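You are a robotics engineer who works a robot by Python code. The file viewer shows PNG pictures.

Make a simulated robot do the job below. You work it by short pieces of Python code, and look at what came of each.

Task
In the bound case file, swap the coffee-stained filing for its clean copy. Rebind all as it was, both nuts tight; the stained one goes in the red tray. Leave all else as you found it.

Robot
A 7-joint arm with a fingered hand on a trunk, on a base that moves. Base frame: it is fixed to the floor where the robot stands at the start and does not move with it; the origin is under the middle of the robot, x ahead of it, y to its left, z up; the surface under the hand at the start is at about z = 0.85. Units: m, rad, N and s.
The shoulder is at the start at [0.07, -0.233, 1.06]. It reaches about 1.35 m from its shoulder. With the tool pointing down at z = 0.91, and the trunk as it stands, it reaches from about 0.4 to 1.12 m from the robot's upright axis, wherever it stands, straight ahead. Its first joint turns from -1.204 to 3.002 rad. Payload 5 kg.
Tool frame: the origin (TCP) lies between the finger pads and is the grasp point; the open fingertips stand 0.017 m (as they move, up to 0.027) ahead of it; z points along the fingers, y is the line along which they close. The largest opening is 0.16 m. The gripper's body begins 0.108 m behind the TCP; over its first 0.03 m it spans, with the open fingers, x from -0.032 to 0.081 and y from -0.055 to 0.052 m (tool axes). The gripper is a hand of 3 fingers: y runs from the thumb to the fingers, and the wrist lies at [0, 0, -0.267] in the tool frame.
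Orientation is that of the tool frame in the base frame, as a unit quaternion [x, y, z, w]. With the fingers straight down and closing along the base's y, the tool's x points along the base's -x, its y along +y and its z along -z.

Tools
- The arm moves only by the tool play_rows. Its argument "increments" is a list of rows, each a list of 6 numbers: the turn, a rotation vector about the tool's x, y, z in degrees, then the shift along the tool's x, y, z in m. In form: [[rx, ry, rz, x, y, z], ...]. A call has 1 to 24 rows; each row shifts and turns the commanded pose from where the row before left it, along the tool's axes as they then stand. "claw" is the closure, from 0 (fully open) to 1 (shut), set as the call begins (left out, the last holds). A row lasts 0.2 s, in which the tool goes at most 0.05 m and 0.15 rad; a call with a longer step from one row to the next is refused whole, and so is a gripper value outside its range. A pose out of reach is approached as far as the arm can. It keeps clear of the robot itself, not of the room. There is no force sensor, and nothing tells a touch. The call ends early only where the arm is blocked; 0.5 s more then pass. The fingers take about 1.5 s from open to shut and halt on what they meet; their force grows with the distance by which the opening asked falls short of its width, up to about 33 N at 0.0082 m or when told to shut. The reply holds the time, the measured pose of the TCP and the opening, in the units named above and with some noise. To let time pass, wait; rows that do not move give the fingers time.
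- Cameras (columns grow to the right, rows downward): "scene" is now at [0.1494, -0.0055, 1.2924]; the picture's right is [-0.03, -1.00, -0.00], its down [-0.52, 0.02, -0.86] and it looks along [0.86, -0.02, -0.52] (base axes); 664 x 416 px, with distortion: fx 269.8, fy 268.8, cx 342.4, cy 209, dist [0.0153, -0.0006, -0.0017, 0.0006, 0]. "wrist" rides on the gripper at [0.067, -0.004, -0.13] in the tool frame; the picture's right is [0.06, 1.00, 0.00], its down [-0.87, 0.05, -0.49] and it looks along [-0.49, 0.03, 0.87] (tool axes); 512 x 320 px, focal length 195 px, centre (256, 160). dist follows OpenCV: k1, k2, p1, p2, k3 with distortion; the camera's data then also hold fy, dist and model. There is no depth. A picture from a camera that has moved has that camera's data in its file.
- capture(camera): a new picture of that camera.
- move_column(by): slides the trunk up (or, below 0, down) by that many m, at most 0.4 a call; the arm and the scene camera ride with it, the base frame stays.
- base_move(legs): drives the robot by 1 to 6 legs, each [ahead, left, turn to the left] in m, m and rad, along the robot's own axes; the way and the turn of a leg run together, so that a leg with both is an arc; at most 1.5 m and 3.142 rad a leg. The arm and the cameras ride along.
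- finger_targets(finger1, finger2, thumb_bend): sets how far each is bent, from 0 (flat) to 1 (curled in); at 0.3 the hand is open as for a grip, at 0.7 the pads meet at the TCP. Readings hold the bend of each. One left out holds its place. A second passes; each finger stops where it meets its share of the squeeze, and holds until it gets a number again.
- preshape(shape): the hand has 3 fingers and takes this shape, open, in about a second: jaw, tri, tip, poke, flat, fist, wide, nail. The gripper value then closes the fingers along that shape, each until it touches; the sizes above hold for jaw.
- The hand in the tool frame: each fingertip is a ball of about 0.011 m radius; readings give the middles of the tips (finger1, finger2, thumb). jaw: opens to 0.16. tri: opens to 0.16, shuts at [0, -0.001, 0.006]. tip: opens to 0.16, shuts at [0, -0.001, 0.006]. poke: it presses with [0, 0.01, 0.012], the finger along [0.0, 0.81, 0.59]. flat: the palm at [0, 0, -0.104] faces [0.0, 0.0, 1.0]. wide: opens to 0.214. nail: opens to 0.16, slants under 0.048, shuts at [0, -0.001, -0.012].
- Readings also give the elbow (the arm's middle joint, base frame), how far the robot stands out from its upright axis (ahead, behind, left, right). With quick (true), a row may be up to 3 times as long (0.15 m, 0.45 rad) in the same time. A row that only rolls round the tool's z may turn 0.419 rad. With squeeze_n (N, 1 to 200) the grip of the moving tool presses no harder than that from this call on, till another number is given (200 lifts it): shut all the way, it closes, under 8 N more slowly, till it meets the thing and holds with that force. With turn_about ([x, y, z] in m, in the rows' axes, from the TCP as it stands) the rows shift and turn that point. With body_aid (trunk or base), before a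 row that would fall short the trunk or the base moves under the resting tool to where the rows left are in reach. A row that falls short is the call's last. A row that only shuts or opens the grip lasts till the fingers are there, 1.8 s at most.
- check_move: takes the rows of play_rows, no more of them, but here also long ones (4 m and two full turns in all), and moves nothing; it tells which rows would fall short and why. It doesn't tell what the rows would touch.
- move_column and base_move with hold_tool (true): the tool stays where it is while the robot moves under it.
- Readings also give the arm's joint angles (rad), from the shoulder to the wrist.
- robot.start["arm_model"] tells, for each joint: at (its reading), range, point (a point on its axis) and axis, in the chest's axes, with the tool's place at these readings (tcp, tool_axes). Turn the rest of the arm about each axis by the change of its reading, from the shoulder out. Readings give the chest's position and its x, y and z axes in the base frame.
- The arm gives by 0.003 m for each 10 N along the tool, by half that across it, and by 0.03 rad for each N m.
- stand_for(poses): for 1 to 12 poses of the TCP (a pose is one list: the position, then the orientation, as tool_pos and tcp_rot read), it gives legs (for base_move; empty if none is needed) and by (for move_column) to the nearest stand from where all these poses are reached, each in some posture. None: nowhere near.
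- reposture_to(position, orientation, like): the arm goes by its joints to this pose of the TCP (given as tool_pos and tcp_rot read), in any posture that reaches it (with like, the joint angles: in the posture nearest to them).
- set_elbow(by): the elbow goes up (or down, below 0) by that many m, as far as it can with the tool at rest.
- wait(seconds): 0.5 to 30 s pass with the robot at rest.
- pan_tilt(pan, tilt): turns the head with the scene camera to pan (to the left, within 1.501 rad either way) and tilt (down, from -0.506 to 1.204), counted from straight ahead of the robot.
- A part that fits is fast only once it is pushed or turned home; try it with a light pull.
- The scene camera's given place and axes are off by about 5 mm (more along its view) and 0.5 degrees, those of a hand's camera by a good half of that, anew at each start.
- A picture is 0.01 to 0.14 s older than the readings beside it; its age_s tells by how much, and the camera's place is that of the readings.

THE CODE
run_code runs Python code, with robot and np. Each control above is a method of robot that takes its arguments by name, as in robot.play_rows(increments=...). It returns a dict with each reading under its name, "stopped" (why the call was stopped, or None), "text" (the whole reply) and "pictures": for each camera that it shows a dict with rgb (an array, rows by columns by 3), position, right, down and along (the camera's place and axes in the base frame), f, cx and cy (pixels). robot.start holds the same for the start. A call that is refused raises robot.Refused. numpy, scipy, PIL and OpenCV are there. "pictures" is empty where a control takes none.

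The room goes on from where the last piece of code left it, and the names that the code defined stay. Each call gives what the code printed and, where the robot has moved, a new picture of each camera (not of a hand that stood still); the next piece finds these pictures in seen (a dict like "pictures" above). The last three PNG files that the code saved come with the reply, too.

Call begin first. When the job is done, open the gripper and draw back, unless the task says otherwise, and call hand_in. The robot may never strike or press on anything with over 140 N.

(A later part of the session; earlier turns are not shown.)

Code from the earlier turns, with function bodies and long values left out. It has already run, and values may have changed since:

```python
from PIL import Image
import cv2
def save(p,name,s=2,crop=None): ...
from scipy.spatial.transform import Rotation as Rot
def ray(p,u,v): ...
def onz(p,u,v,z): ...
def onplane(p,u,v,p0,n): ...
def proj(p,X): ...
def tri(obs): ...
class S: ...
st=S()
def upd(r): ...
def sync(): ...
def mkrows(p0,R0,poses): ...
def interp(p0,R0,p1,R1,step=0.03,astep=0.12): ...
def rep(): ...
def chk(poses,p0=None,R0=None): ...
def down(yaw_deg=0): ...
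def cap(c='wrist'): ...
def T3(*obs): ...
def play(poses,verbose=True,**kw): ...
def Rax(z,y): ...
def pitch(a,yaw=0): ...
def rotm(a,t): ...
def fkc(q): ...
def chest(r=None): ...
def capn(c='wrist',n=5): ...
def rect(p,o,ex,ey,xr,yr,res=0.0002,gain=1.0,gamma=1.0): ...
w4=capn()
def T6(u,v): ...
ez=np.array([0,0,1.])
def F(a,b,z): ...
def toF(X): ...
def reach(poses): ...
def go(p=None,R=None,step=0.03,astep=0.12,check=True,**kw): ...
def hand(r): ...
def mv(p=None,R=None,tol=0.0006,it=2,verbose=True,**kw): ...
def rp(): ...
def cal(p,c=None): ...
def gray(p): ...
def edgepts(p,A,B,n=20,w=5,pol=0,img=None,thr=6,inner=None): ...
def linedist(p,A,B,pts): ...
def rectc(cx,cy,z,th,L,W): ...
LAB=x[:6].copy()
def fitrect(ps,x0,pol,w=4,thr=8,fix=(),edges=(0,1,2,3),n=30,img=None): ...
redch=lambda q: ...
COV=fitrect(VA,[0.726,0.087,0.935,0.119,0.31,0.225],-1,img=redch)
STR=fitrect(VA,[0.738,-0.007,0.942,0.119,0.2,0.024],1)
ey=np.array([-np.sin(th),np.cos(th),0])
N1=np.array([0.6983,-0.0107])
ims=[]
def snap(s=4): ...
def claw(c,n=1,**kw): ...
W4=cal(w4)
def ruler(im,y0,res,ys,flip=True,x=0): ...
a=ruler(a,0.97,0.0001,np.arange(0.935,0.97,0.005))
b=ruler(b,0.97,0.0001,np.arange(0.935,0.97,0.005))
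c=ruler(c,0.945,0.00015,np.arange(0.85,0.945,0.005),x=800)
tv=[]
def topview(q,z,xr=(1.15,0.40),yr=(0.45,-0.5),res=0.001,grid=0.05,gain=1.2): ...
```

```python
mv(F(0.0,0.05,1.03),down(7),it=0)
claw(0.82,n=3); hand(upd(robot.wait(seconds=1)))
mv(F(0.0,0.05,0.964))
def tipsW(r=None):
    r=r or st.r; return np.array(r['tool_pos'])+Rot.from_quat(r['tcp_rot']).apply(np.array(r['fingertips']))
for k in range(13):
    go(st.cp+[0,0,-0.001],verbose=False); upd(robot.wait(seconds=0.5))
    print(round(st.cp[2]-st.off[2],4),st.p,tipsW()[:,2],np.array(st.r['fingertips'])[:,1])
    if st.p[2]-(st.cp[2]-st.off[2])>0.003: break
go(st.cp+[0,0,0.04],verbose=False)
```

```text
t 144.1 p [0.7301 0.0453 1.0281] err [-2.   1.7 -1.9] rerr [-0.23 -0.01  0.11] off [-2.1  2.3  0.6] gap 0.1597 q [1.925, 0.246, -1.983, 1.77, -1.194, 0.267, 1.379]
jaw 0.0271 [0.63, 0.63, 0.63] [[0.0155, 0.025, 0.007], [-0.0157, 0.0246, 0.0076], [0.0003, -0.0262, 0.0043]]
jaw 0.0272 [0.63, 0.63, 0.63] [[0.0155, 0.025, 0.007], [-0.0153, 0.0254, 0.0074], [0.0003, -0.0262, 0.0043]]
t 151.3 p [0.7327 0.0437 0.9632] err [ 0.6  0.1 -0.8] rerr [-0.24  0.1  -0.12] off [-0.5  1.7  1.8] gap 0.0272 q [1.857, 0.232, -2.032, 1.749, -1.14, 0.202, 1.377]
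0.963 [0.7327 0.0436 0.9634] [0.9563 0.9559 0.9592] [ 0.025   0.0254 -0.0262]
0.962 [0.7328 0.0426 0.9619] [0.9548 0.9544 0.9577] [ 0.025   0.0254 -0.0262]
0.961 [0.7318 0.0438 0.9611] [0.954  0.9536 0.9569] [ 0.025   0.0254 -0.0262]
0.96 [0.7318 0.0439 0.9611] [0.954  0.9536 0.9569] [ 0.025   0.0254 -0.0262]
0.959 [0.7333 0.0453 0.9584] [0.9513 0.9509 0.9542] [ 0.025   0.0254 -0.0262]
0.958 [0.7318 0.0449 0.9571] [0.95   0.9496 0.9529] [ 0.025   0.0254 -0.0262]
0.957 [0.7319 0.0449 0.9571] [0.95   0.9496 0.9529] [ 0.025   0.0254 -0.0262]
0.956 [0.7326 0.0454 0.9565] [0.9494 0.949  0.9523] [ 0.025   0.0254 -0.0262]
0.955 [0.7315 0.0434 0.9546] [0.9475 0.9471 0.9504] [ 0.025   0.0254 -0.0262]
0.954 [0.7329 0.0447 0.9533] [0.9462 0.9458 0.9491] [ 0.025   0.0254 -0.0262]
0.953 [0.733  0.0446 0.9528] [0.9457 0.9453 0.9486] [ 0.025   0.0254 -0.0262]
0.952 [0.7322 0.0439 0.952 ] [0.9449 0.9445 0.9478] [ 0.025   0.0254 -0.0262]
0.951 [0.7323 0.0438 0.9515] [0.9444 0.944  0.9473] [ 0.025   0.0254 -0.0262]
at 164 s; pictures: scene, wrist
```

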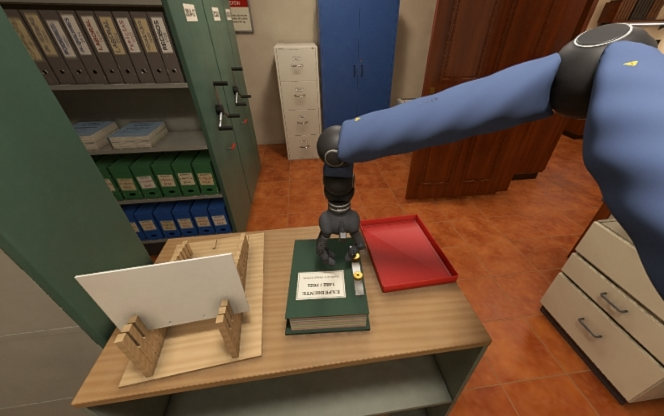

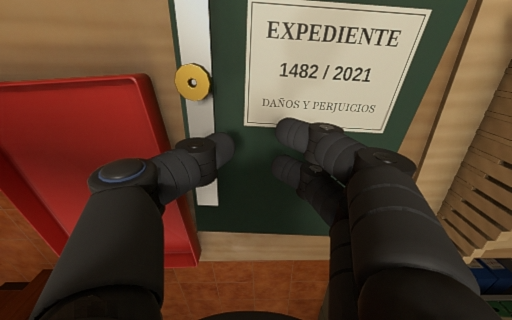

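```python
mv(F(0.0,0.06,0.958),it=1)
for k in range(13):
    go(st.cp+[0,0,-0.001],verbose=False); upd(robot.wait(seconds=0.5))
    print(round(st.cp[2]-st.off[2],4),st.p,tipsW()[:,2],np.array(st.r['fingertips'])[:,1:].ravel(),st.r['tcp_rot'])
    if st.p[2]-(st.cp[2]-st.off[2])>0.003: break
wt=cap();save(wt,'a.png',3)
go(st.cp+[0,0,0.05],verbose=False);hand(st.r)
```

```text
t 165.8 p [0.7306 0.0529 0.957 ] err [-0.3 -0.7 -1. ] rerr [-0.11 -0.01 -0.12] off [-1.4 -0.   0.8] gap 0.0272 q [1.84, 0.218, -2.032, 1.742, -1.136, 0.19, 1.384]
0.957 [0.7307 0.0526 0.9556] [0.9485 0.9481 0.9514] [ 0.025   0.007   0.0254  0.0074 -0.0262  0.0043] [-0.06, 0.998, -0.002, 0.0]
0.956 [0.7306 0.0526 0.9546] [0.9475 0.9471 0.9504] [ 0.025   0.007   0.0254  0.0074 -0.0262  0.0043] [-0.06, 0.998, -0.002, 0.0]
0.955 [0.7307 0.0525 0.9542] [0.9471 0.9467 0.95  ] [ 0.025   0.007   0.0254  0.0074 -0.0262  0.0043] [-0.06, 0.998, -0.002, 0.0]
0.954 [0.7302 0.0523 0.9538] [0.9467 0.9463 0.9496] [ 0.025   0.007   0.0254  0.0074 -0.0262  0.0043] [-0.06, 0.998, -0.002, 0.0]
0.953 [0.7306 0.0518 0.9509] [0.9438 0.9434 0.9467] [ 0.025   0.007   0.0254  0.0074 -0.0262  0.0043] [-0.06, 0.998, -0.002, 0.0]
0.952 [0.7301 0.0526 0.9501] [0.943  0.9426 0.9459] [ 0.025   0.007   0.0254  0.0074 -0.0262  0.0043] [-0.06, 0.998, -0.002, 0.0]
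0.951 [0.73   0.0525 0.9501] [0.943  0.9441 0.9446] [ 0.025   0.007   0.0257  0.0059 -0.0269  0.0056] [-0.06, 0.998, -0.002, 0.0]
0.95 [0.7301 0.0525 0.9499] [0.9428 0.9439 0.9444] [ 0.025   0.007   0.0257  0.0059 -0.0269  0.0056] [-0.06, 0.998, -0.002, 0.0]
0.949 [0.7312 0.052  0.951 ] [0.9439 0.9449 0.9465] [ 0.025   0.007   0.0257  0.0059 -0.0263  0.0047] [-0.06, 0.998, -0.003, 0.0]
0.948 [0.7315 0.0523 0.9513] [0.946  0.9453 0.9468] [ 0.0232  0.0051  0.0257  0.0059 -0.0263  0.0047] [-0.059, 0.998, -0.003, 0.001]
jaw 0.0281 [0.63, 0.63, 0.63] [[0.015, 0.0232, 0.0051], [-0.0145, 0.0257, 0.0059], [0.0007, -0.0263, 0.0047]]
at 176 s; pictures: scene, wrist, a.png
```

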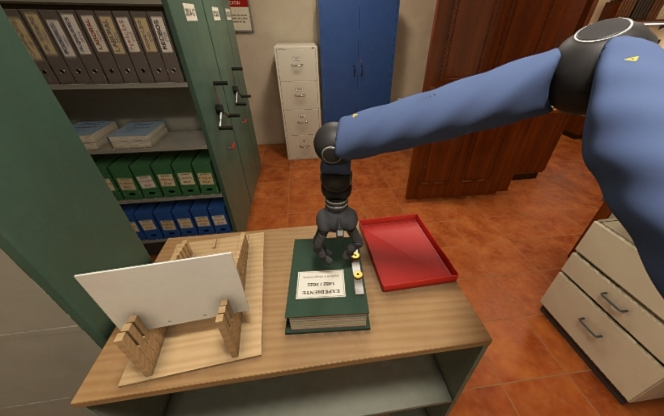

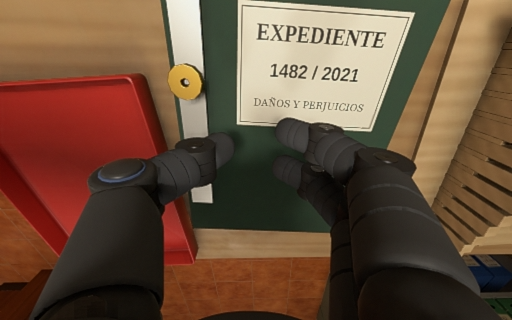

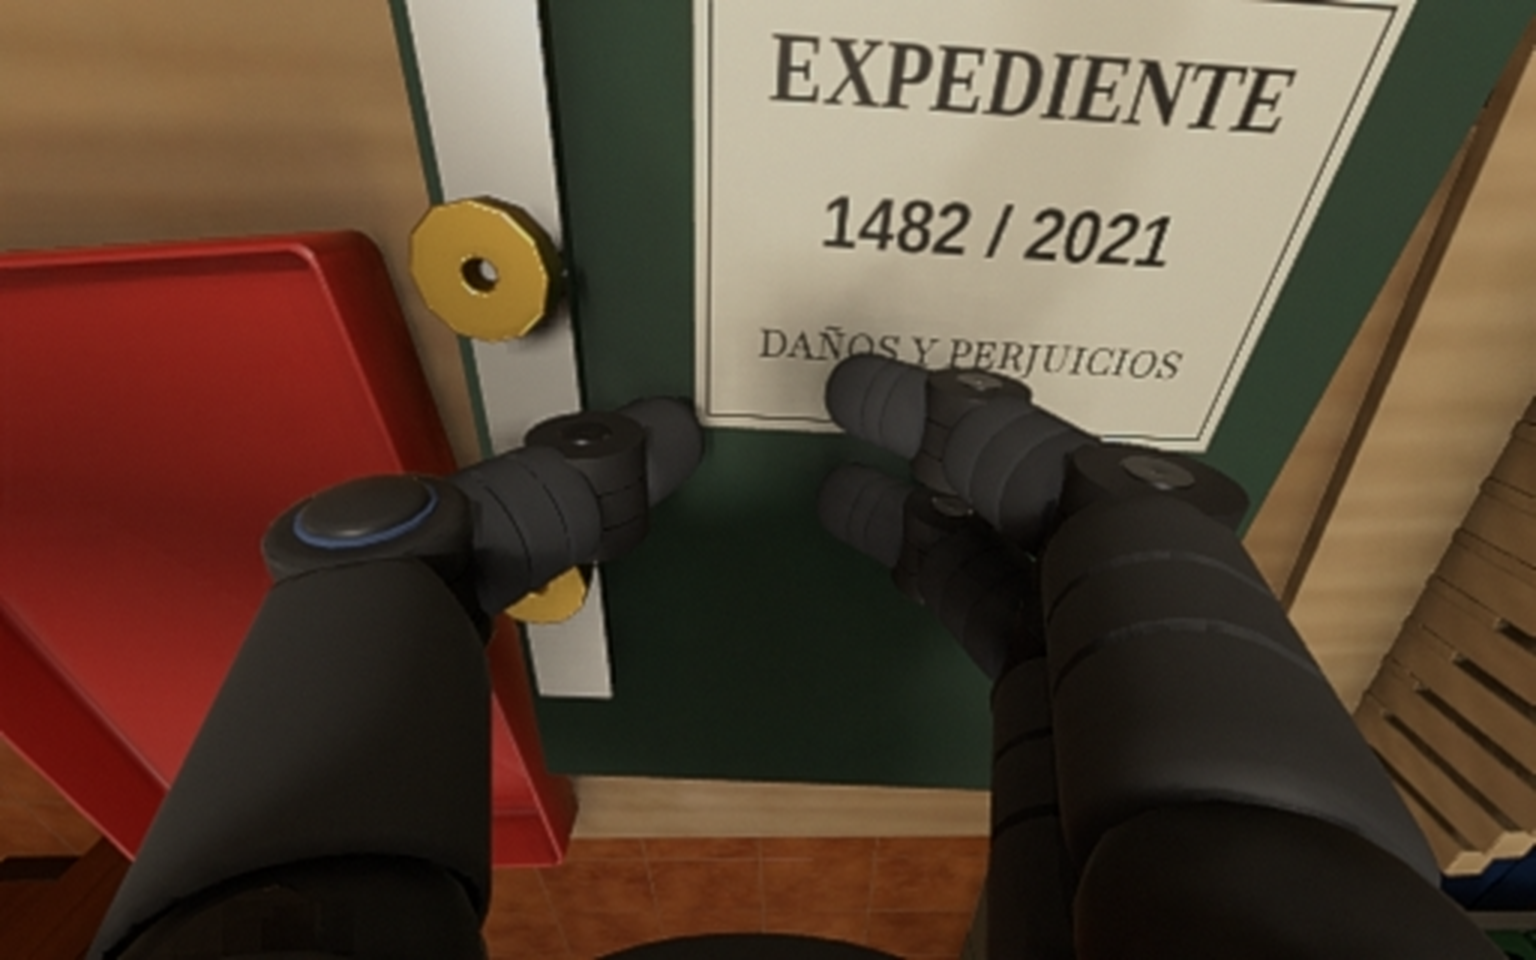

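```python
claw(0.68)
NC=np.array([0,0.002,0])
def nutpose(N,z,yaw): R=down(yaw); return np.array([N[0],N[1],z])-R.apply(NC),R
mv(*nutpose(N1,1.0,-70),it=1)
mv(*nutpose(N1,0.9605,-70),step=0.01)
a=cal(cap())
claw(1.0,n=1,squeeze_n=20); hand(upd(robot.wait(seconds=1)));rp()
b=cal(cap())
def mark(q,pts,s=4,crop=(156,60,356,230),col=(0,255,255)):
    im=cv2.resize(q['rgb'][crop[1]:crop[3],crop[0]:crop[2]],None,fx=s,fy=s,interpolation=cv2.INTER_CUBIC)
    if len(pts):
        for u,v in proj(q,pts): cv2.drawMarker(im,(int(round((u-crop[0]+.5)*s-.5)),int(round((v-crop[1]+.5)*s-.5))),col,cv2.MARKER_CROSS,10)
    return im
Image.fromarray(np.hstack([mark(q,[np.r_[N1,0.958]]) for q in(a,b)])).save('a.png')
```

```text
jaw 0.0509 [0.57, 0.57, 0.57] [[0.0145, 0.0357, 0.0054], [-0.015, 0.0358, 0.006], [-0.0006, -0.0375, 0.0054]]
t 180.4 p [ 0.6963 -0.0106  0.9998] err [-0.1  0.8 -0.2] rerr [-0.07 -0.09 -0.21] off [-1.8  1.5  2.4] gap 0.051 q [1.847, 0.368, -1.937, 1.897, -1.243, 0.152, 2.731]
t 182.5 p [ 0.6955 -0.0109  0.9611] err [-0.9  0.5  0.6] rerr [ 0.07  0.09 -0.05] off [-2.   1.5  2.2] gap 0.051 q [1.799, 0.361, -1.963, 1.881, -1.213, 0.108, 2.721]
jaw 0.0159 [0.67, 0.66, 0.66] [[0.0145, 0.0162, 0.0057], [-0.0147, 0.0175, 0.0054], [-0.0001, -0.0193, 0.0051]]
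jaw 0.0158 [0.67, 0.66, 0.66] [[0.0145, 0.0162, 0.0057], [-0.0147, 0.0175, 0.0054], [-0.0001, -0.0193, 0.0051]]
t 185.8 p [ 0.6961 -0.0113  0.9619] err [-0.3  0.1  1.4] rerr [-0.03  0.16 -0.05] off [-2.   1.5  2.2] gap 0.0158 q [1.799, 0.361, -1.965, 1.88, -1.213, 0.108, 2.719]
at 186 s; pictures: scene, wrist, a.png
```

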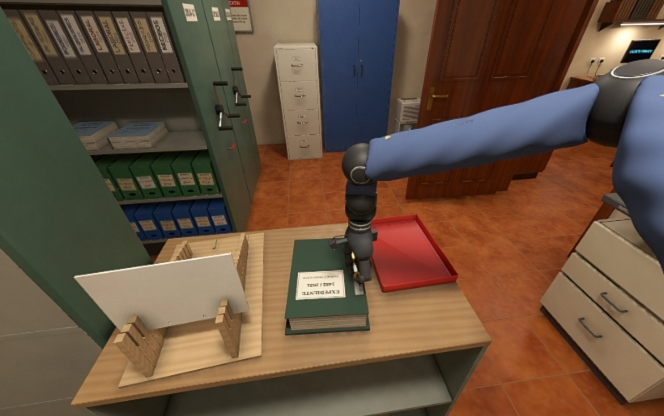

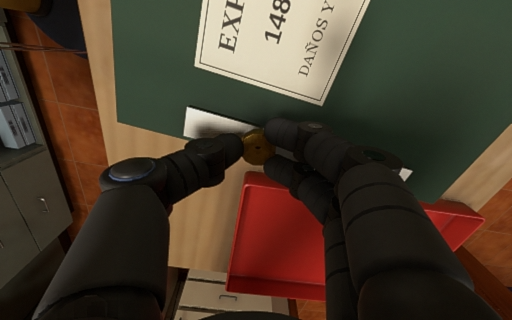

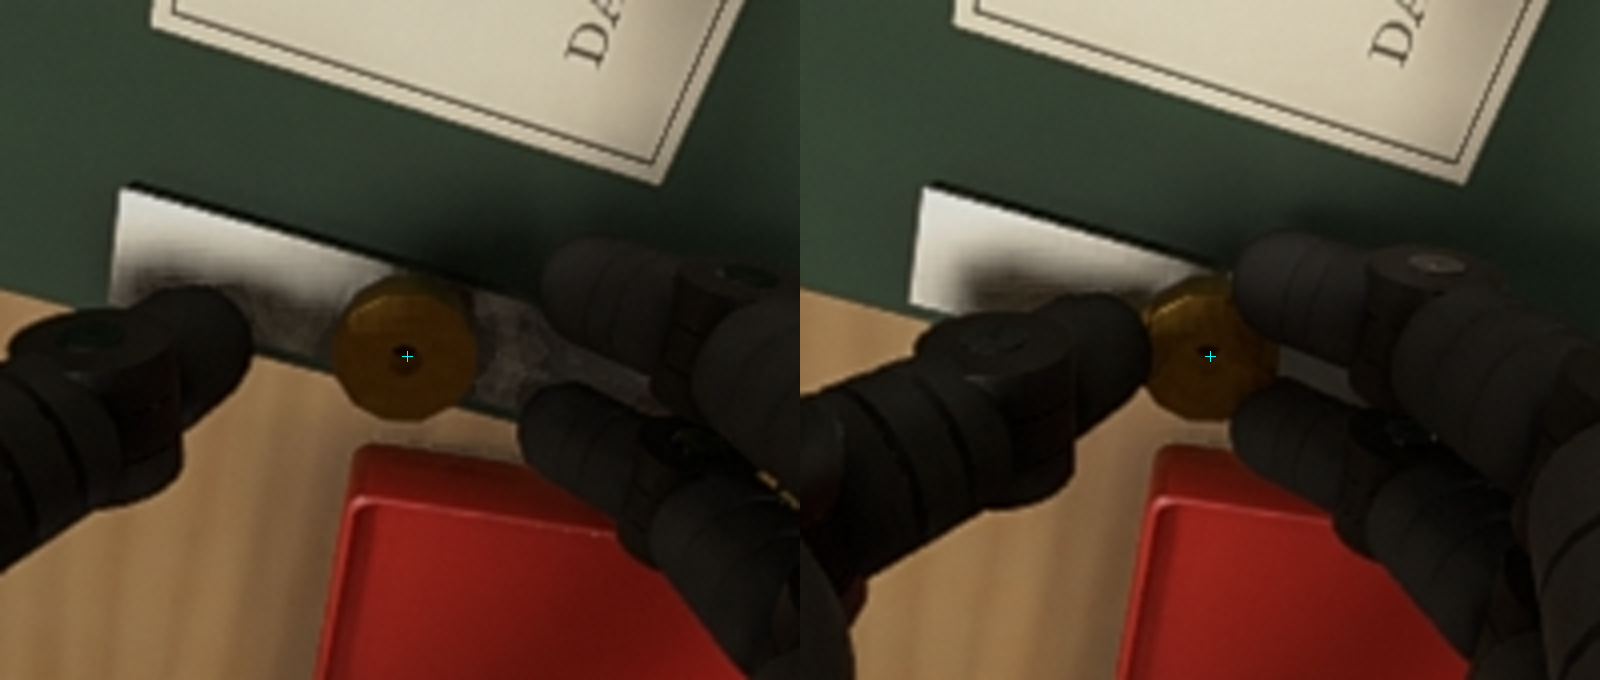

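```python
def twist(N,z0,z1,y0,y1,da=8,**kw):
    n=int(np.ceil(abs(y1-y0)/da));poses=[]
    for k in range(1,n+1):
        p,R=nutpose(N,z0+(z1-z0)*k/n,y0+(y1-y0)*k/n);poses.append((p+st.off,st.Roff*R))
    play(poses,verbose=False,**kw);st.dp,st.dR=p,R;rp()
def nutview(q,N,z=0.958,r=0.03,gain=2.2): return rect(q,np.r_[N,z],[0,-1,0],[-1,0,0],(-r,r),(-r,r),res=0.00012,gain=gain,gamma=0.8)
b=cal(capn(n=3))
twist(N1,0.9605,0.9605,-70,-25);hand(st.r)
c=cal(capn(n=3))
Image.fromarray(np.hstack([nutview(q,N1) for q in(a,b,c)])).save('a.png')
fitrect([c],LAB,1,thr=15,fix=(2,4,5));print(LAB)
```

```text
t 187.3 p [ 0.697  -0.0142  0.9609] err [-0.5 -1.7  0.4] rerr [0.07 0.34 0.04] off [-2.   1.5  2.2] gap 0.0158 q [1.859, 0.34, -2.046, 1.887, -1.134, 0.145, 1.95]
jaw 0.0158 [0.67, 0.67, 0.66] [[0.0152, 0.0163, 0.0048], [-0.0143, 0.017, 0.0058], [0.0002, -0.0191, 0.0046]]
fit [0.6762 0.0982 0.936  0.1181 0.1009 0.1407] deg 6.76 med 0.09 70
[0.675  0.0982 0.936  0.1191 0.1009 0.1407]
at 187 s; pictures: scene, wrist, a.png
```

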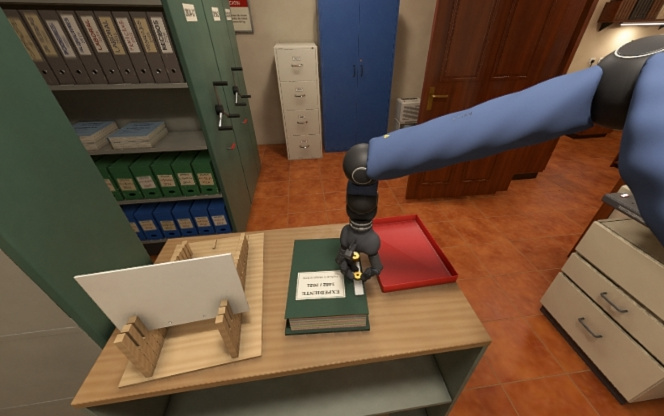

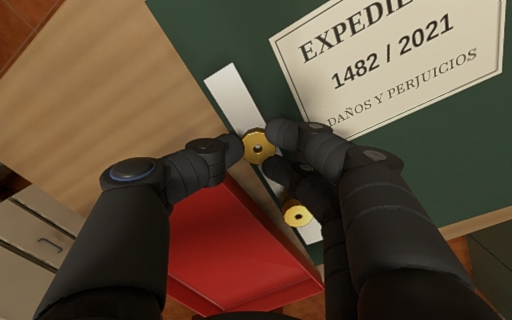

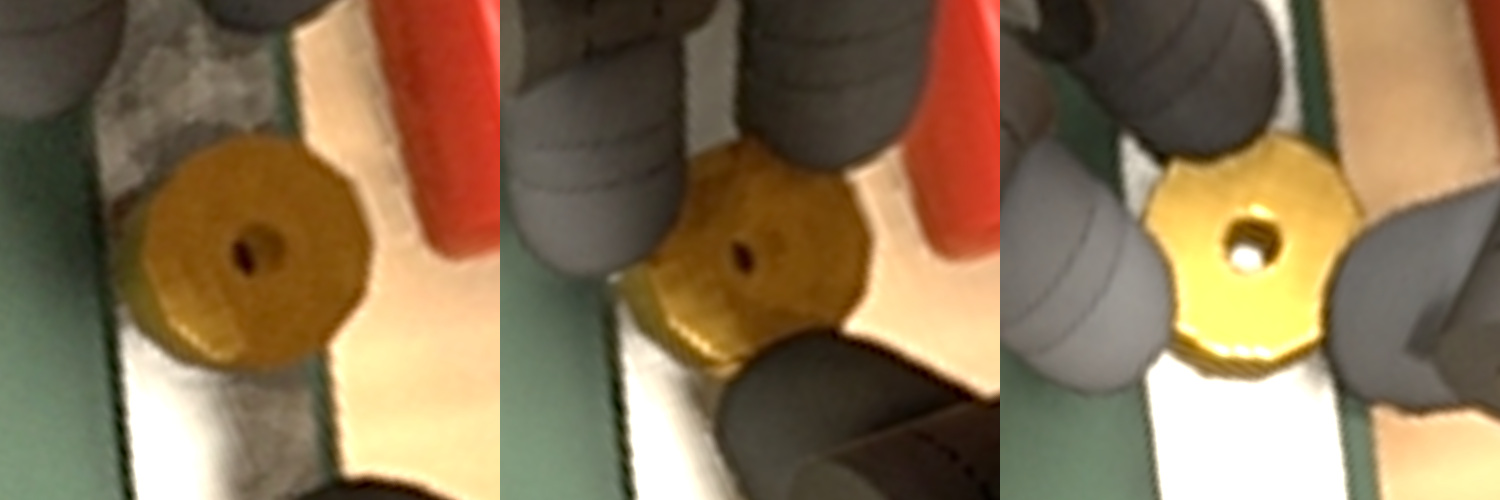

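```python
twist(N1,0.9605,0.9615,-25,245);hand(st.r)
claw(0.68)
d=cal(capn(n=3))
twist(N1,0.9615,0.9615,245,110,da=20)
e=cal(capn(n=3))
twist(N1,0.9615,0.9615,110,-70,da=20)
f=cal(capn(n=3))
Image.fromarray(np.hstack([nutview(q,N1) for q in(d,e,f)])).save('a.png')
```

```text
t 194.9 p [ 0.6957 -0.0095  0.9625] err [-0.8  0.4  1. ] rerr [ 0.19  0.12 -0.07] off [-2.   1.5  2.2] gap 0.0158 q [2.023, 0.236, -2.285, 1.909, -0.874, 0.23, -2.679]
jaw 0.0158 [0.67, 0.67, 0.66] [[0.0152, 0.0163, 0.0048], [-0.0143, 0.017, 0.0058], [-0.0002, -0.0173, 0.0044]]
jaw 0.0528 [0.57, 0.57, 0.57] [[0.0148, 0.0363, 0.0065], [-0.0153, 0.0367, 0.006], [-0.0001, -0.0393, 0.0047]]
t 198.1 p [ 0.6993 -0.0087  0.9604] err [-0.9  1.3 -1.1] rerr [ 0.41 -0.01 -0.05] off [-2.   1.5  2.2] gap 0.0524 q [1.843, 0.342, -2.028, 1.88, -1.145, 0.133, -0.408]
t 200.3 p [ 0.6971 -0.0104  0.9617] err [0.7 1.  0.2] rerr [ 0.07  0.09 -0.21] off [-2.   1.5  2.2] gap 0.0524 q [1.737, 0.382, -1.873, 1.871, -1.297, 0.073, 2.702]
at 200 s; pictures: scene, wrist, a.png
```

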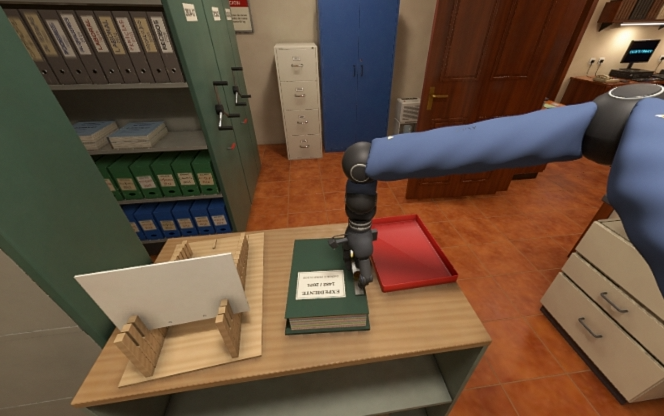

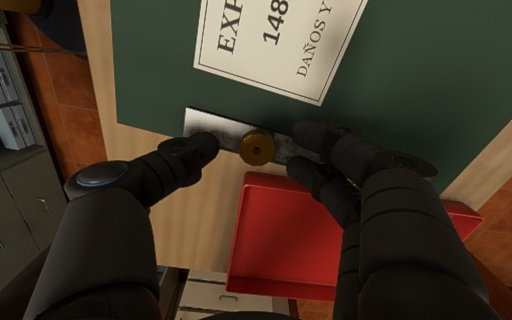

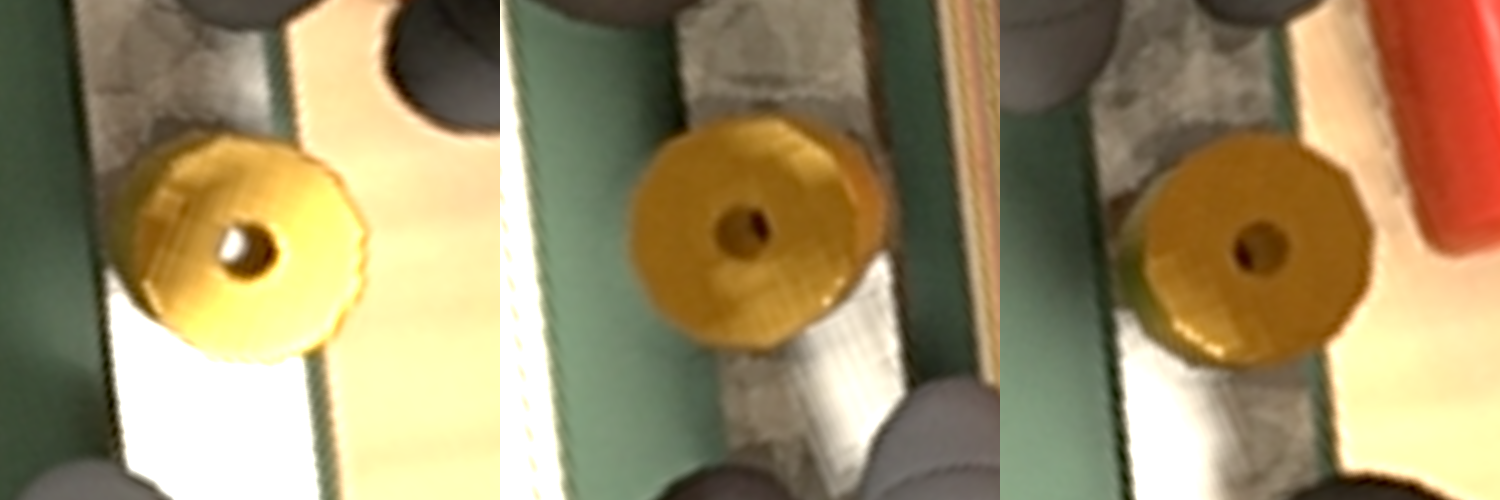

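```python
def unstroke(N,z,dz=0.001,sq=15):
    mv(*nutpose(N,z,-70),it=1,verbose=False)
    claw(1.0,n=1,squeeze_n=sq)
    twist(N,z,z+dz,-70,250)
    g=cal(cap())
    claw(0.68)
    twist(N,z+dz,z+dz,250,-70,da=20)
    return g,cal(capn(n=2))
outs=[]
z=0.961
for k in range(3):
    outs.append(unstroke(N1,z)); z+=0.0008
Image.fromarray(np.vstack([np.hstack([nutview(o[j],N1) for o in outs]) for j in(0,1)])).save('a.png')
```

```text
jaw 0.0177 [0.66, 0.64, 0.65] [[0.0149, 0.0183, 0.0073], [-0.0151, 0.0219, 0.0069], [-0.0002, -0.0222, 0.0051]]
t 212.4 p [ 0.697 -0.009  0.961] err [ 0.6  1.  -1. ] rerr [ 0.29 -0.22 -0.2 ] off [-2.7  0.8  1.9] gap 0.0169 q [2.012, 0.243, -2.271, 1.913, -0.888, 0.215, -2.765]
jaw 0.0518 [0.57, 0.58, 0.57] [[0.0147, 0.036, 0.0055], [-0.0155, 0.0355, 0.0064], [0.0004, -0.0371, 0.0045]]
t 217.4 p [ 0.695  -0.0119  0.96  ] err [-1.4 -0.5 -2. ] rerr [ 0.07  0.09 -0.62] off [-2.7  0.8  1.9] gap 0.0519 q [1.735, 0.384, -1.871, 1.874, -1.302, 0.072, 2.709]
jaw 0.0158 [0.67, 0.66, 0.65] [[0.0152, 0.016, 0.0062], [-0.0153, 0.0185, 0.0055], [0.0002, -0.0214, 0.0044]]
t 229.5 p [ 0.6967 -0.0093  0.9611] err [ 0.3  0.7 -1.7] rerr [ 0.23 -0.12  0.05] off [-1.3  1.   3.8] gap 0.0159 q [2.035, 0.227, -2.302, 1.911, -0.853, 0.234, -2.763]
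jaw 0.0515 [0.57, 0.57, 0.57] [[0.0158, 0.0362, 0.0067], [-0.0148, 0.0361, 0.0065], [0.0003, -0.0372, 0.0054]]
t 234.6 p [ 0.6969 -0.0118  0.9617] err [ 0.5 -0.4 -1.1] rerr [0.07 0.09 0.11] off [-1.3  1.   3.8] gap 0.0518 q [1.719, 0.386, -1.855, 1.868, -1.314, 0.061, 2.69]
jaw 0.0161 [0.67, 0.66, 0.65] [[0.0156, 0.0155, 0.0077], [-0.0157, 0.0193, 0.0067], [0.0, -0.022, 0.005]]
t 246.5 p [ 0.6971 -0.0094  0.9619] err [ 0.7  0.6 -1.7] rerr [ 0.16 -0.03  0.3 ] off [-1.8  2.   4.7] gap 0.0151 q [2.021, 0.237, -2.276, 1.909, -0.883, 0.225, -2.773]
jaw 0.0516 [0.57, 0.57, 0.57] [[0.0155, 0.0367, 0.0062], [-0.0149, 0.0368, 0.0062], [0.0, -0.0368, 0.0051]]
t 251.6 p [ 0.6972 -0.0104  0.9635] err [ 0.8  1.  -0.1] rerr [-0.07 -0.09 -0.46] off [-1.8  2.   4.7] gap 0.0514 q [1.737, 0.382, -1.871, 1.873, -1.3, 0.072, 2.707]
at 252 s; pictures: scene, wrist, a.png
```

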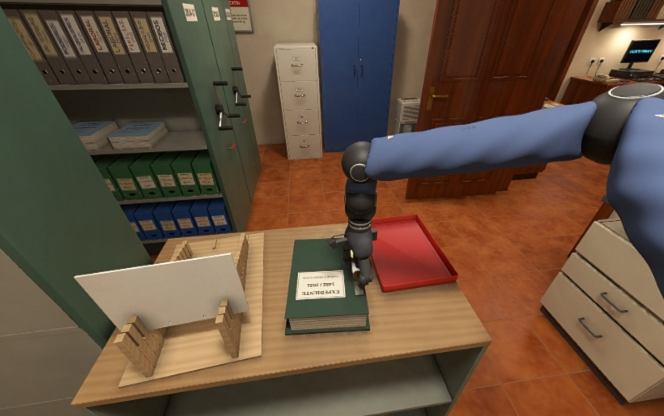

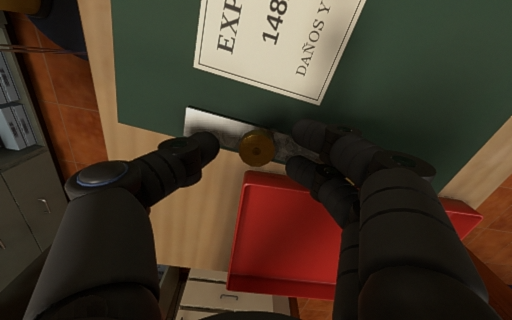

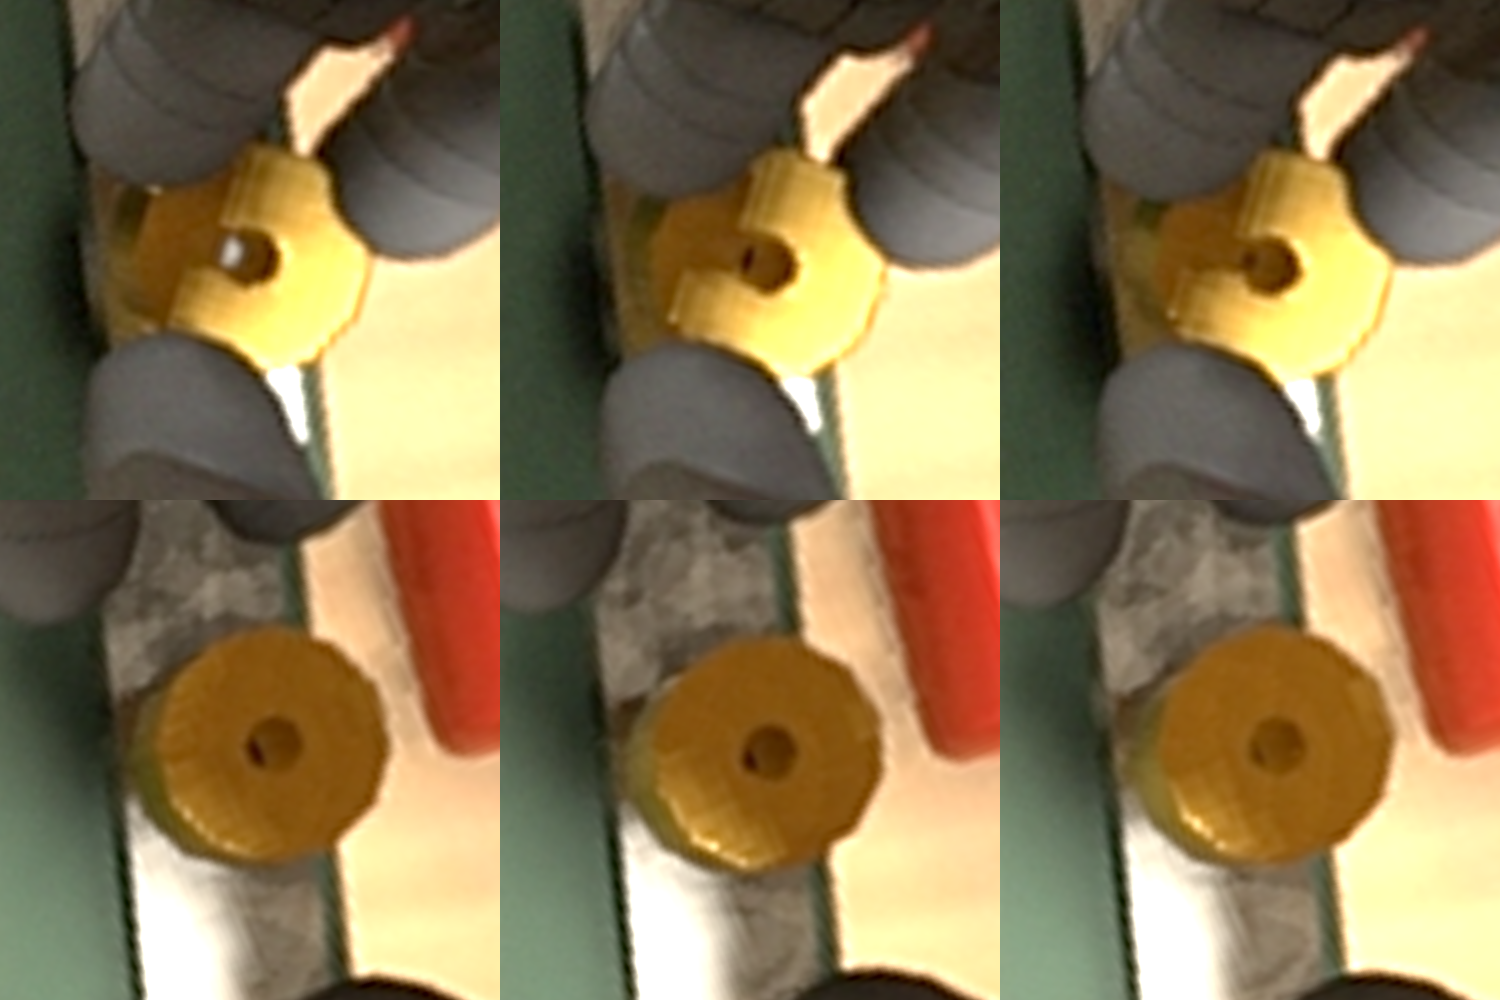

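```python
def yellowc(q):
    im=q['rgb'][125:175,232:284].astype(float)
    m=(im[...,0]>1.8*im[...,2]+15)&(im[...,1]>1.25*im[...,2]+8)&(im[...,1]>0.5*im[...,0])
    return m
def unstroke2(N,z,dz=0.001,sq=15,pull=0.005):
    mv(*nutpose(N,z,-70),it=1,verbose=False)
    upd(robot.play_rows(increments=[[0]*6],claw=1.0,squeeze_n=sq))
    twist(N,z,z+dz,-70,250)
    z0=st.p[2];t0=np.array(st.r['fingertips'])[:,2].mean();g0=cal(cap())
    go(st.cp+[0,0,pull],step=0.002,verbose=False);upd(robot.wait(seconds=0.5))
    g1=cal(cap());rise=st.p[2]-z0
    print('  pull: rise mm',round(rise*1000,1),'tips dz',round((np.array(st.r['fingertips'])[:,2].mean()-t0)*1000,1),'gap',st.r['finger_gap'])
    return g0,g1,rise
def back(N,z,pull=0.005):
    go(st.cp-[0,0,pull],step=0.002,verbose=False)
    upd(robot.play_rows(increments=[[0]*6],claw=0.68))
    twist(N,z,z,250,-70,da=20)
def crop(q,s=6,c=(216,105,300,185),gain=1.6): return np.clip(cv2.resize(q['rgb'][c[1]:c[3],c[0]:c[2]],None,fx=s,fy=s,interpolation=cv2.INTER_CUBIC)*gain,0,255).astype(np.uint8)
z=0.9640
g0,g1,rise=unstroke2(N1,z)
Image.fromarray(np.hstack([crop(g0),crop(g1)])).save('a.png')
```

```text
t 264.0 p [ 0.6973 -0.0106  0.9626] err [ 0.9 -0.6 -2.4] rerr [0.12 0.23 0.3 ] off [-2.7 -0.3  3.8] gap 0.0147 q [2.03, 0.23, -2.295, 1.911, -0.862, 0.234, -2.768]
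  pull: rise mm 4.7 tips dz -0.3 gap 0.0146
at 265 s; pictures: scene, wrist, a.png
```

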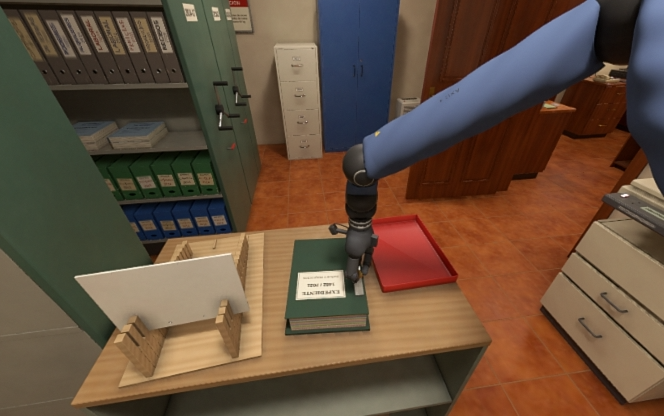

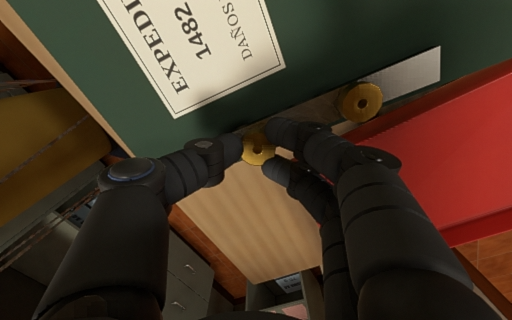

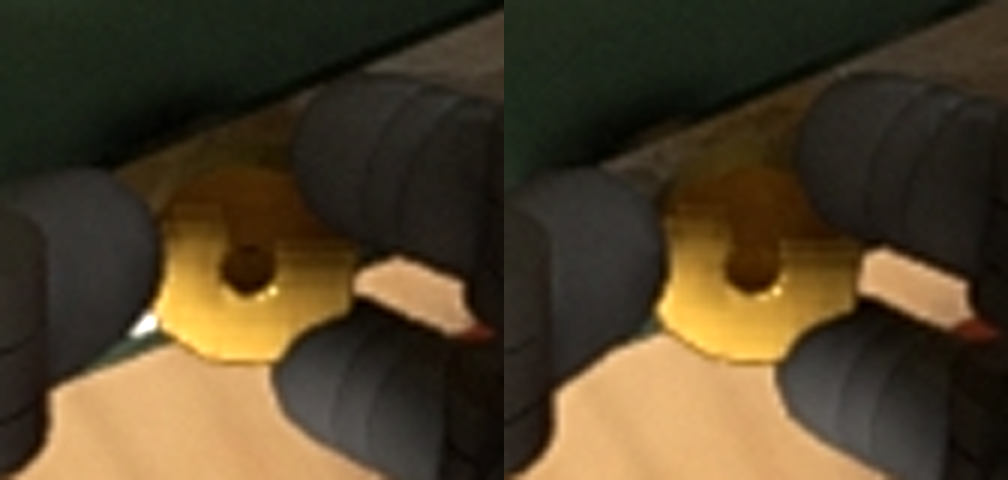

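```python
go(st.cp+[0,0,0.008],step=0.002,verbose=False);g2=cal(cap());rp()
go(st.cp+[0,0,0.015],step=0.003,verbose=False);g3=cal(capn(n=2));rp()
Image.fromarray(np.hstack([crop(g2,c=(206,85,310,185)),crop(g3,c=(206,85,310,185))])).save('a.png')
```

```text
t 266.5 p [ 0.6957 -0.0094  0.9758] err [-0.7  0.6 10.8] rerr [0.19 0.13 0.05] off [-2.7 -0.3  3.8] gap 0.0146 q [2.056, 0.229, -2.297, 1.92, -0.857, 0.255, -2.758]
t 268.0 p [ 0.696  -0.0099  0.991 ] err [-0.4  0.1 26. ] rerr [0.19 0.13 0.05] off [-2.7 -0.3  3.8] gap 0.0146 q [2.075, 0.236, -2.288, 1.923, -0.866, 0.274, -2.758]
at 268 s; pictures: scene, wrist, a.png
```

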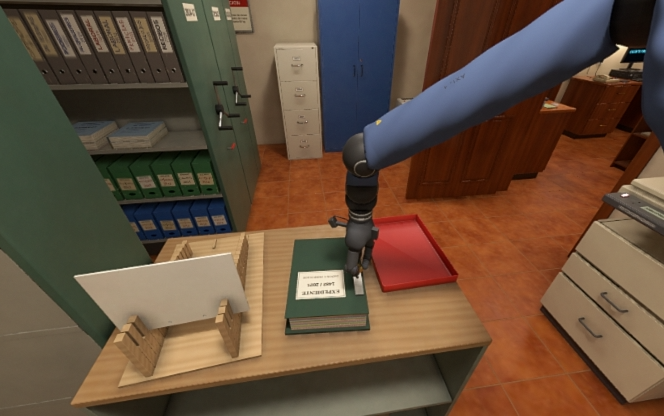

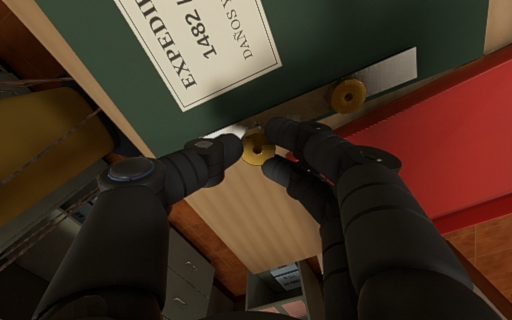

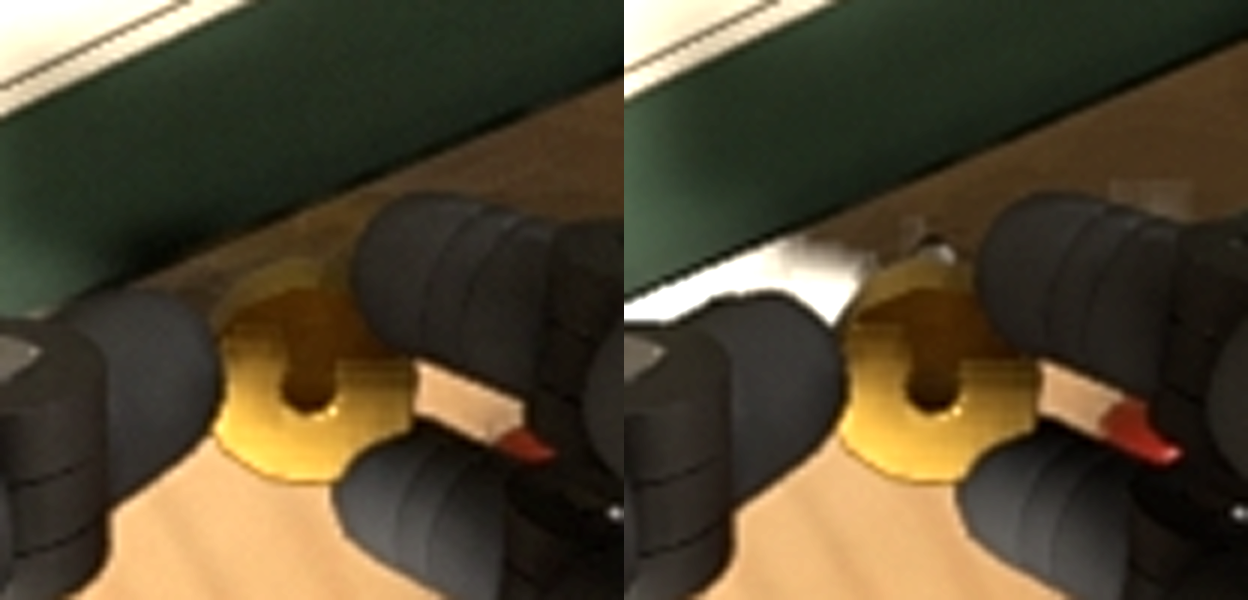

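```python
mv(*nutpose(N1,1.02,250),it=0)
twist(N1,1.02,1.02,250,130,da=15);twist(N1,1.02,1.02,130,10,da=15)
P1=np.array([0.975,0.055]);P2=np.array([0.96,0.13]);PS=np.array([0.92,0.275])
for P in(P1,P2,PS): print(reach([(np.r_[P,1.0],down(10)),(np.r_[P,0.872],down(10))]))
mv(*nutpose(P1,1.0,10),it=0);mv(*nutpose(P1,0.89,10),it=1)
q=cal(cap());save(q,'a.png',2.5)
```

```text
t 269.3 p [ 0.6967 -0.0107  1.0182] err [ 0.3 -0.7 -1.8] rerr [0.19 0.13 0.05] off [-2.7 -0.3  3.8] gap 0.0146 q [2.112, 0.244, -2.269, 1.93, -0.885, 0.311, -2.758]
t 272.1 p [ 0.6986 -0.011   1.017 ] err [-1.2 -1.6 -3. ] rerr [-0.41 -0.06  0.2 ] off [-2.7 -0.3  3.8] gap 0.0146 q [1.957, 0.333, -2.047, 1.904, -1.138, 0.229, -0.742]
t 274.2 p [ 0.6982 -0.0115  1.0172] err [-0.4  1.2 -2.8] rerr [-0.1  -0.12  0.44] off [-2.7 -0.3  3.8] gap 0.0143 q [1.911, 0.361, -1.984, 1.906, -1.197, 0.199, 1.335]
(True, 'every row is in reach\nfingertips at the last pose, as now bent (base frame): [[0.96, 0.069, 0.861], [0.989, 0.074, 0.86], [0.981, 0.036, 0.863]]')
(True, 'every row is in reach\nfingertips at the last pose, as now bent (base frame): [[0.945, 0.144, 0.861], [0.974, 0.149, 0.86], [0.966, 0.111, 0.863]]')
(False, 'would fall short: row 2 (row 2: joint 2 at its end (1 is at the shoulder); short by 0.021 m and 0.0 rad; another posture of the arm reaches the last pose; with body_aid the robot looks for a place from which the rows are in reach)\nfingertips at the last pose, as now bent (base frame): [[0.905, 0.289, 0.861], [0.934, 0.294, 0.86], [0.926, 0.256, 0.863]]')
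t 276.9 p [0.9758 0.0498 0.9987] err [ 0.5 -3.2 -1.3] rerr [0.   0.   0.44] off [-2.7 -0.3  3.8] gap 0.0143 q [1.799, -0.014, -2.161, 0.949, -1.203, 0.52, 0.813]
t 279.0 p [0.9747 0.052  0.8895] err [-0.6 -1.  -0.5] rerr [ 0.    0.   -0.24] off [-2.3 -0.3  3.9] gap 0.0143 q [1.67, -0.035, -2.19, 0.89, -1.121, 0.454, 0.827]
at 279 s; pictures: scene, wrist, a.png
```

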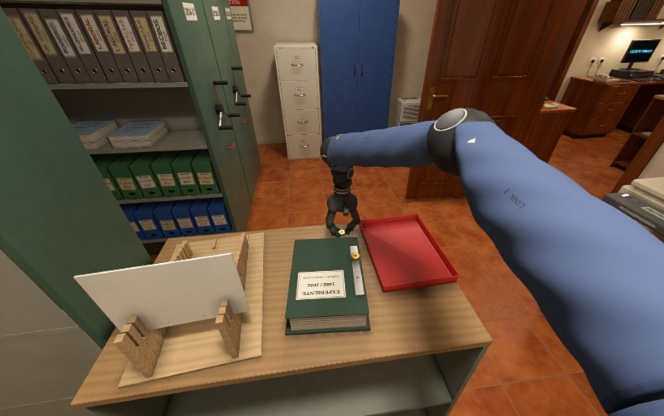

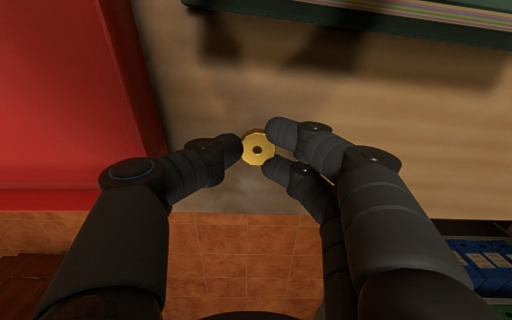

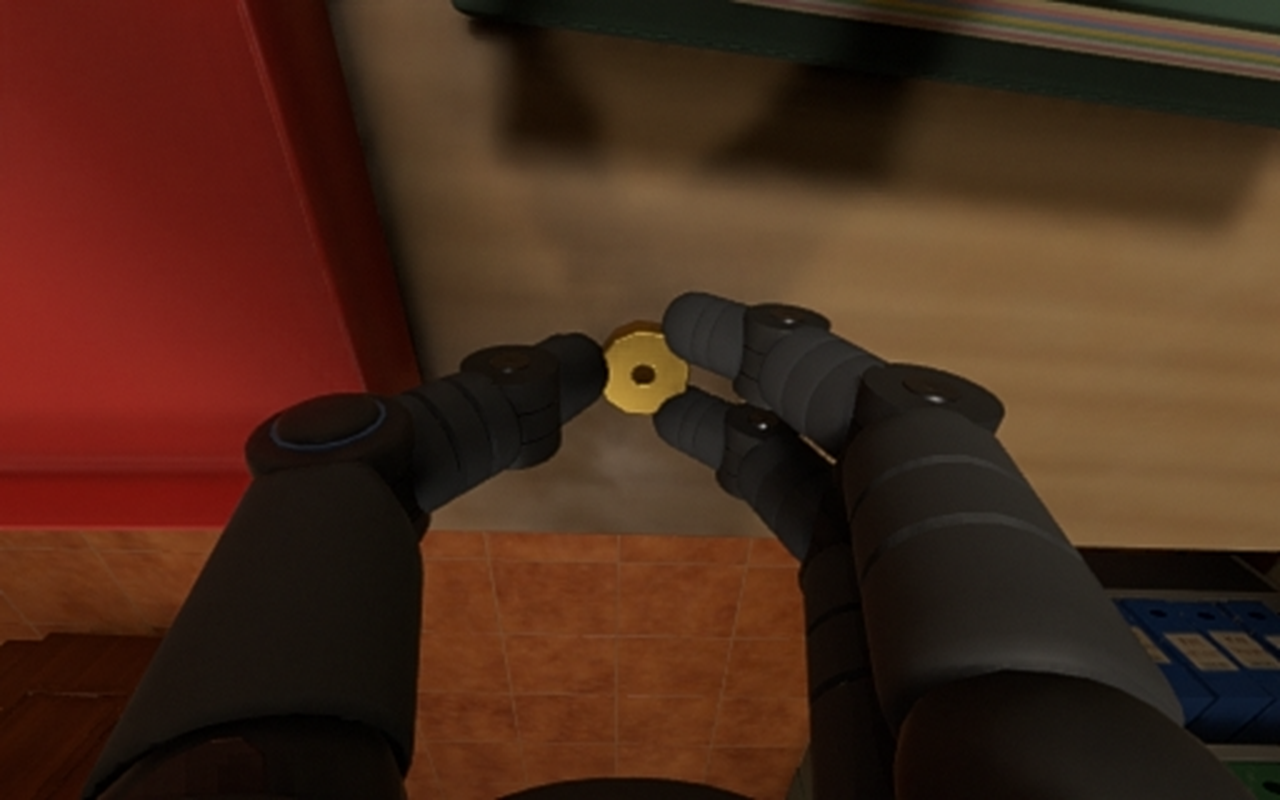

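```python
def descend(zmin,step=0.001,thr=0.0022,verbose=True):
    """step down from the desired pose until the measured height lags"""
    log=[];e0=st.p[2]-st.dp[2]
    while st.dp[2]>zmin+1e-6:
        st.dp=st.dp-[0,0,step];go(st.dp+st.off,verbose=False,check=False)
        lag=st.p[2]-st.dp[2];log.append((round(st.dp[2],4),round(st.p[2],4)))
        if lag>thr+max(0,min(e0,0.001)): break
    if verbose: print(log)
    return st.p[2]
mv(*nutpose(P1,0.878,10),it=1,step=0.005)
descend(0.869)
claw(0.68)
mv(*nutpose(P1,0.90,10),it=0,step=0.008)
q=cal(cap());save(q,'a.png',2.5)
mv(*nutpose(P1,1.0,10),it=0)
```

```text
t 281.1 p [0.977  0.0534 0.8778] err [ 1.7  0.4 -0.2] rerr [ 0.11  0.01 -0.24] off [-1.6  0.9  5.2] gap 0.0143 q [1.656, -0.04, -2.194, 0.874, -1.114, 0.449, 0.822]
[(np.float64(0.877), np.float64(0.8764)), (np.float64(0.876), np.float64(0.8751)), (np.float64(0.875), np.float64(0.8753)), (np.float64(0.874), np.float64(0.8735)), (np.float64(0.873), np.float64(0.8731)), (np.float64(0.872), np.float64(0.8725)), (np.float64(0.871), np.float64(0.8704)), (np.float64(0.87), np.float64(0.8697)), (np.float64(0.869), np.float64(0.8703))]
jaw 0.0502 [0.57, 0.57, 0.57] [[0.0154, 0.0362, 0.0073], [-0.0156, 0.0363, 0.006], [0.0003, -0.0374, 0.0045]]
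t 288.2 p [0.9763 0.0533 0.9003] err [1.  0.3 0.3] rerr [ 0.12 -0.1  -0.24] off [-1.6  0.9  5.2] gap 0.0502 q [1.679, -0.033, -2.176, 0.888, -1.136, 0.452, 0.819]
t 289.5 p [0.9754 0.0542 1.0003] err [0.1 1.2 0.3] rerr [ 0.12 -0.1  -0.24] off [-1.6  0.9  5.2] gap 0.0503 q [1.799, -0.016, -2.155, 0.949, -1.204, 0.517, 0.822]
at 289 s; pictures: scene, wrist, a.png
```

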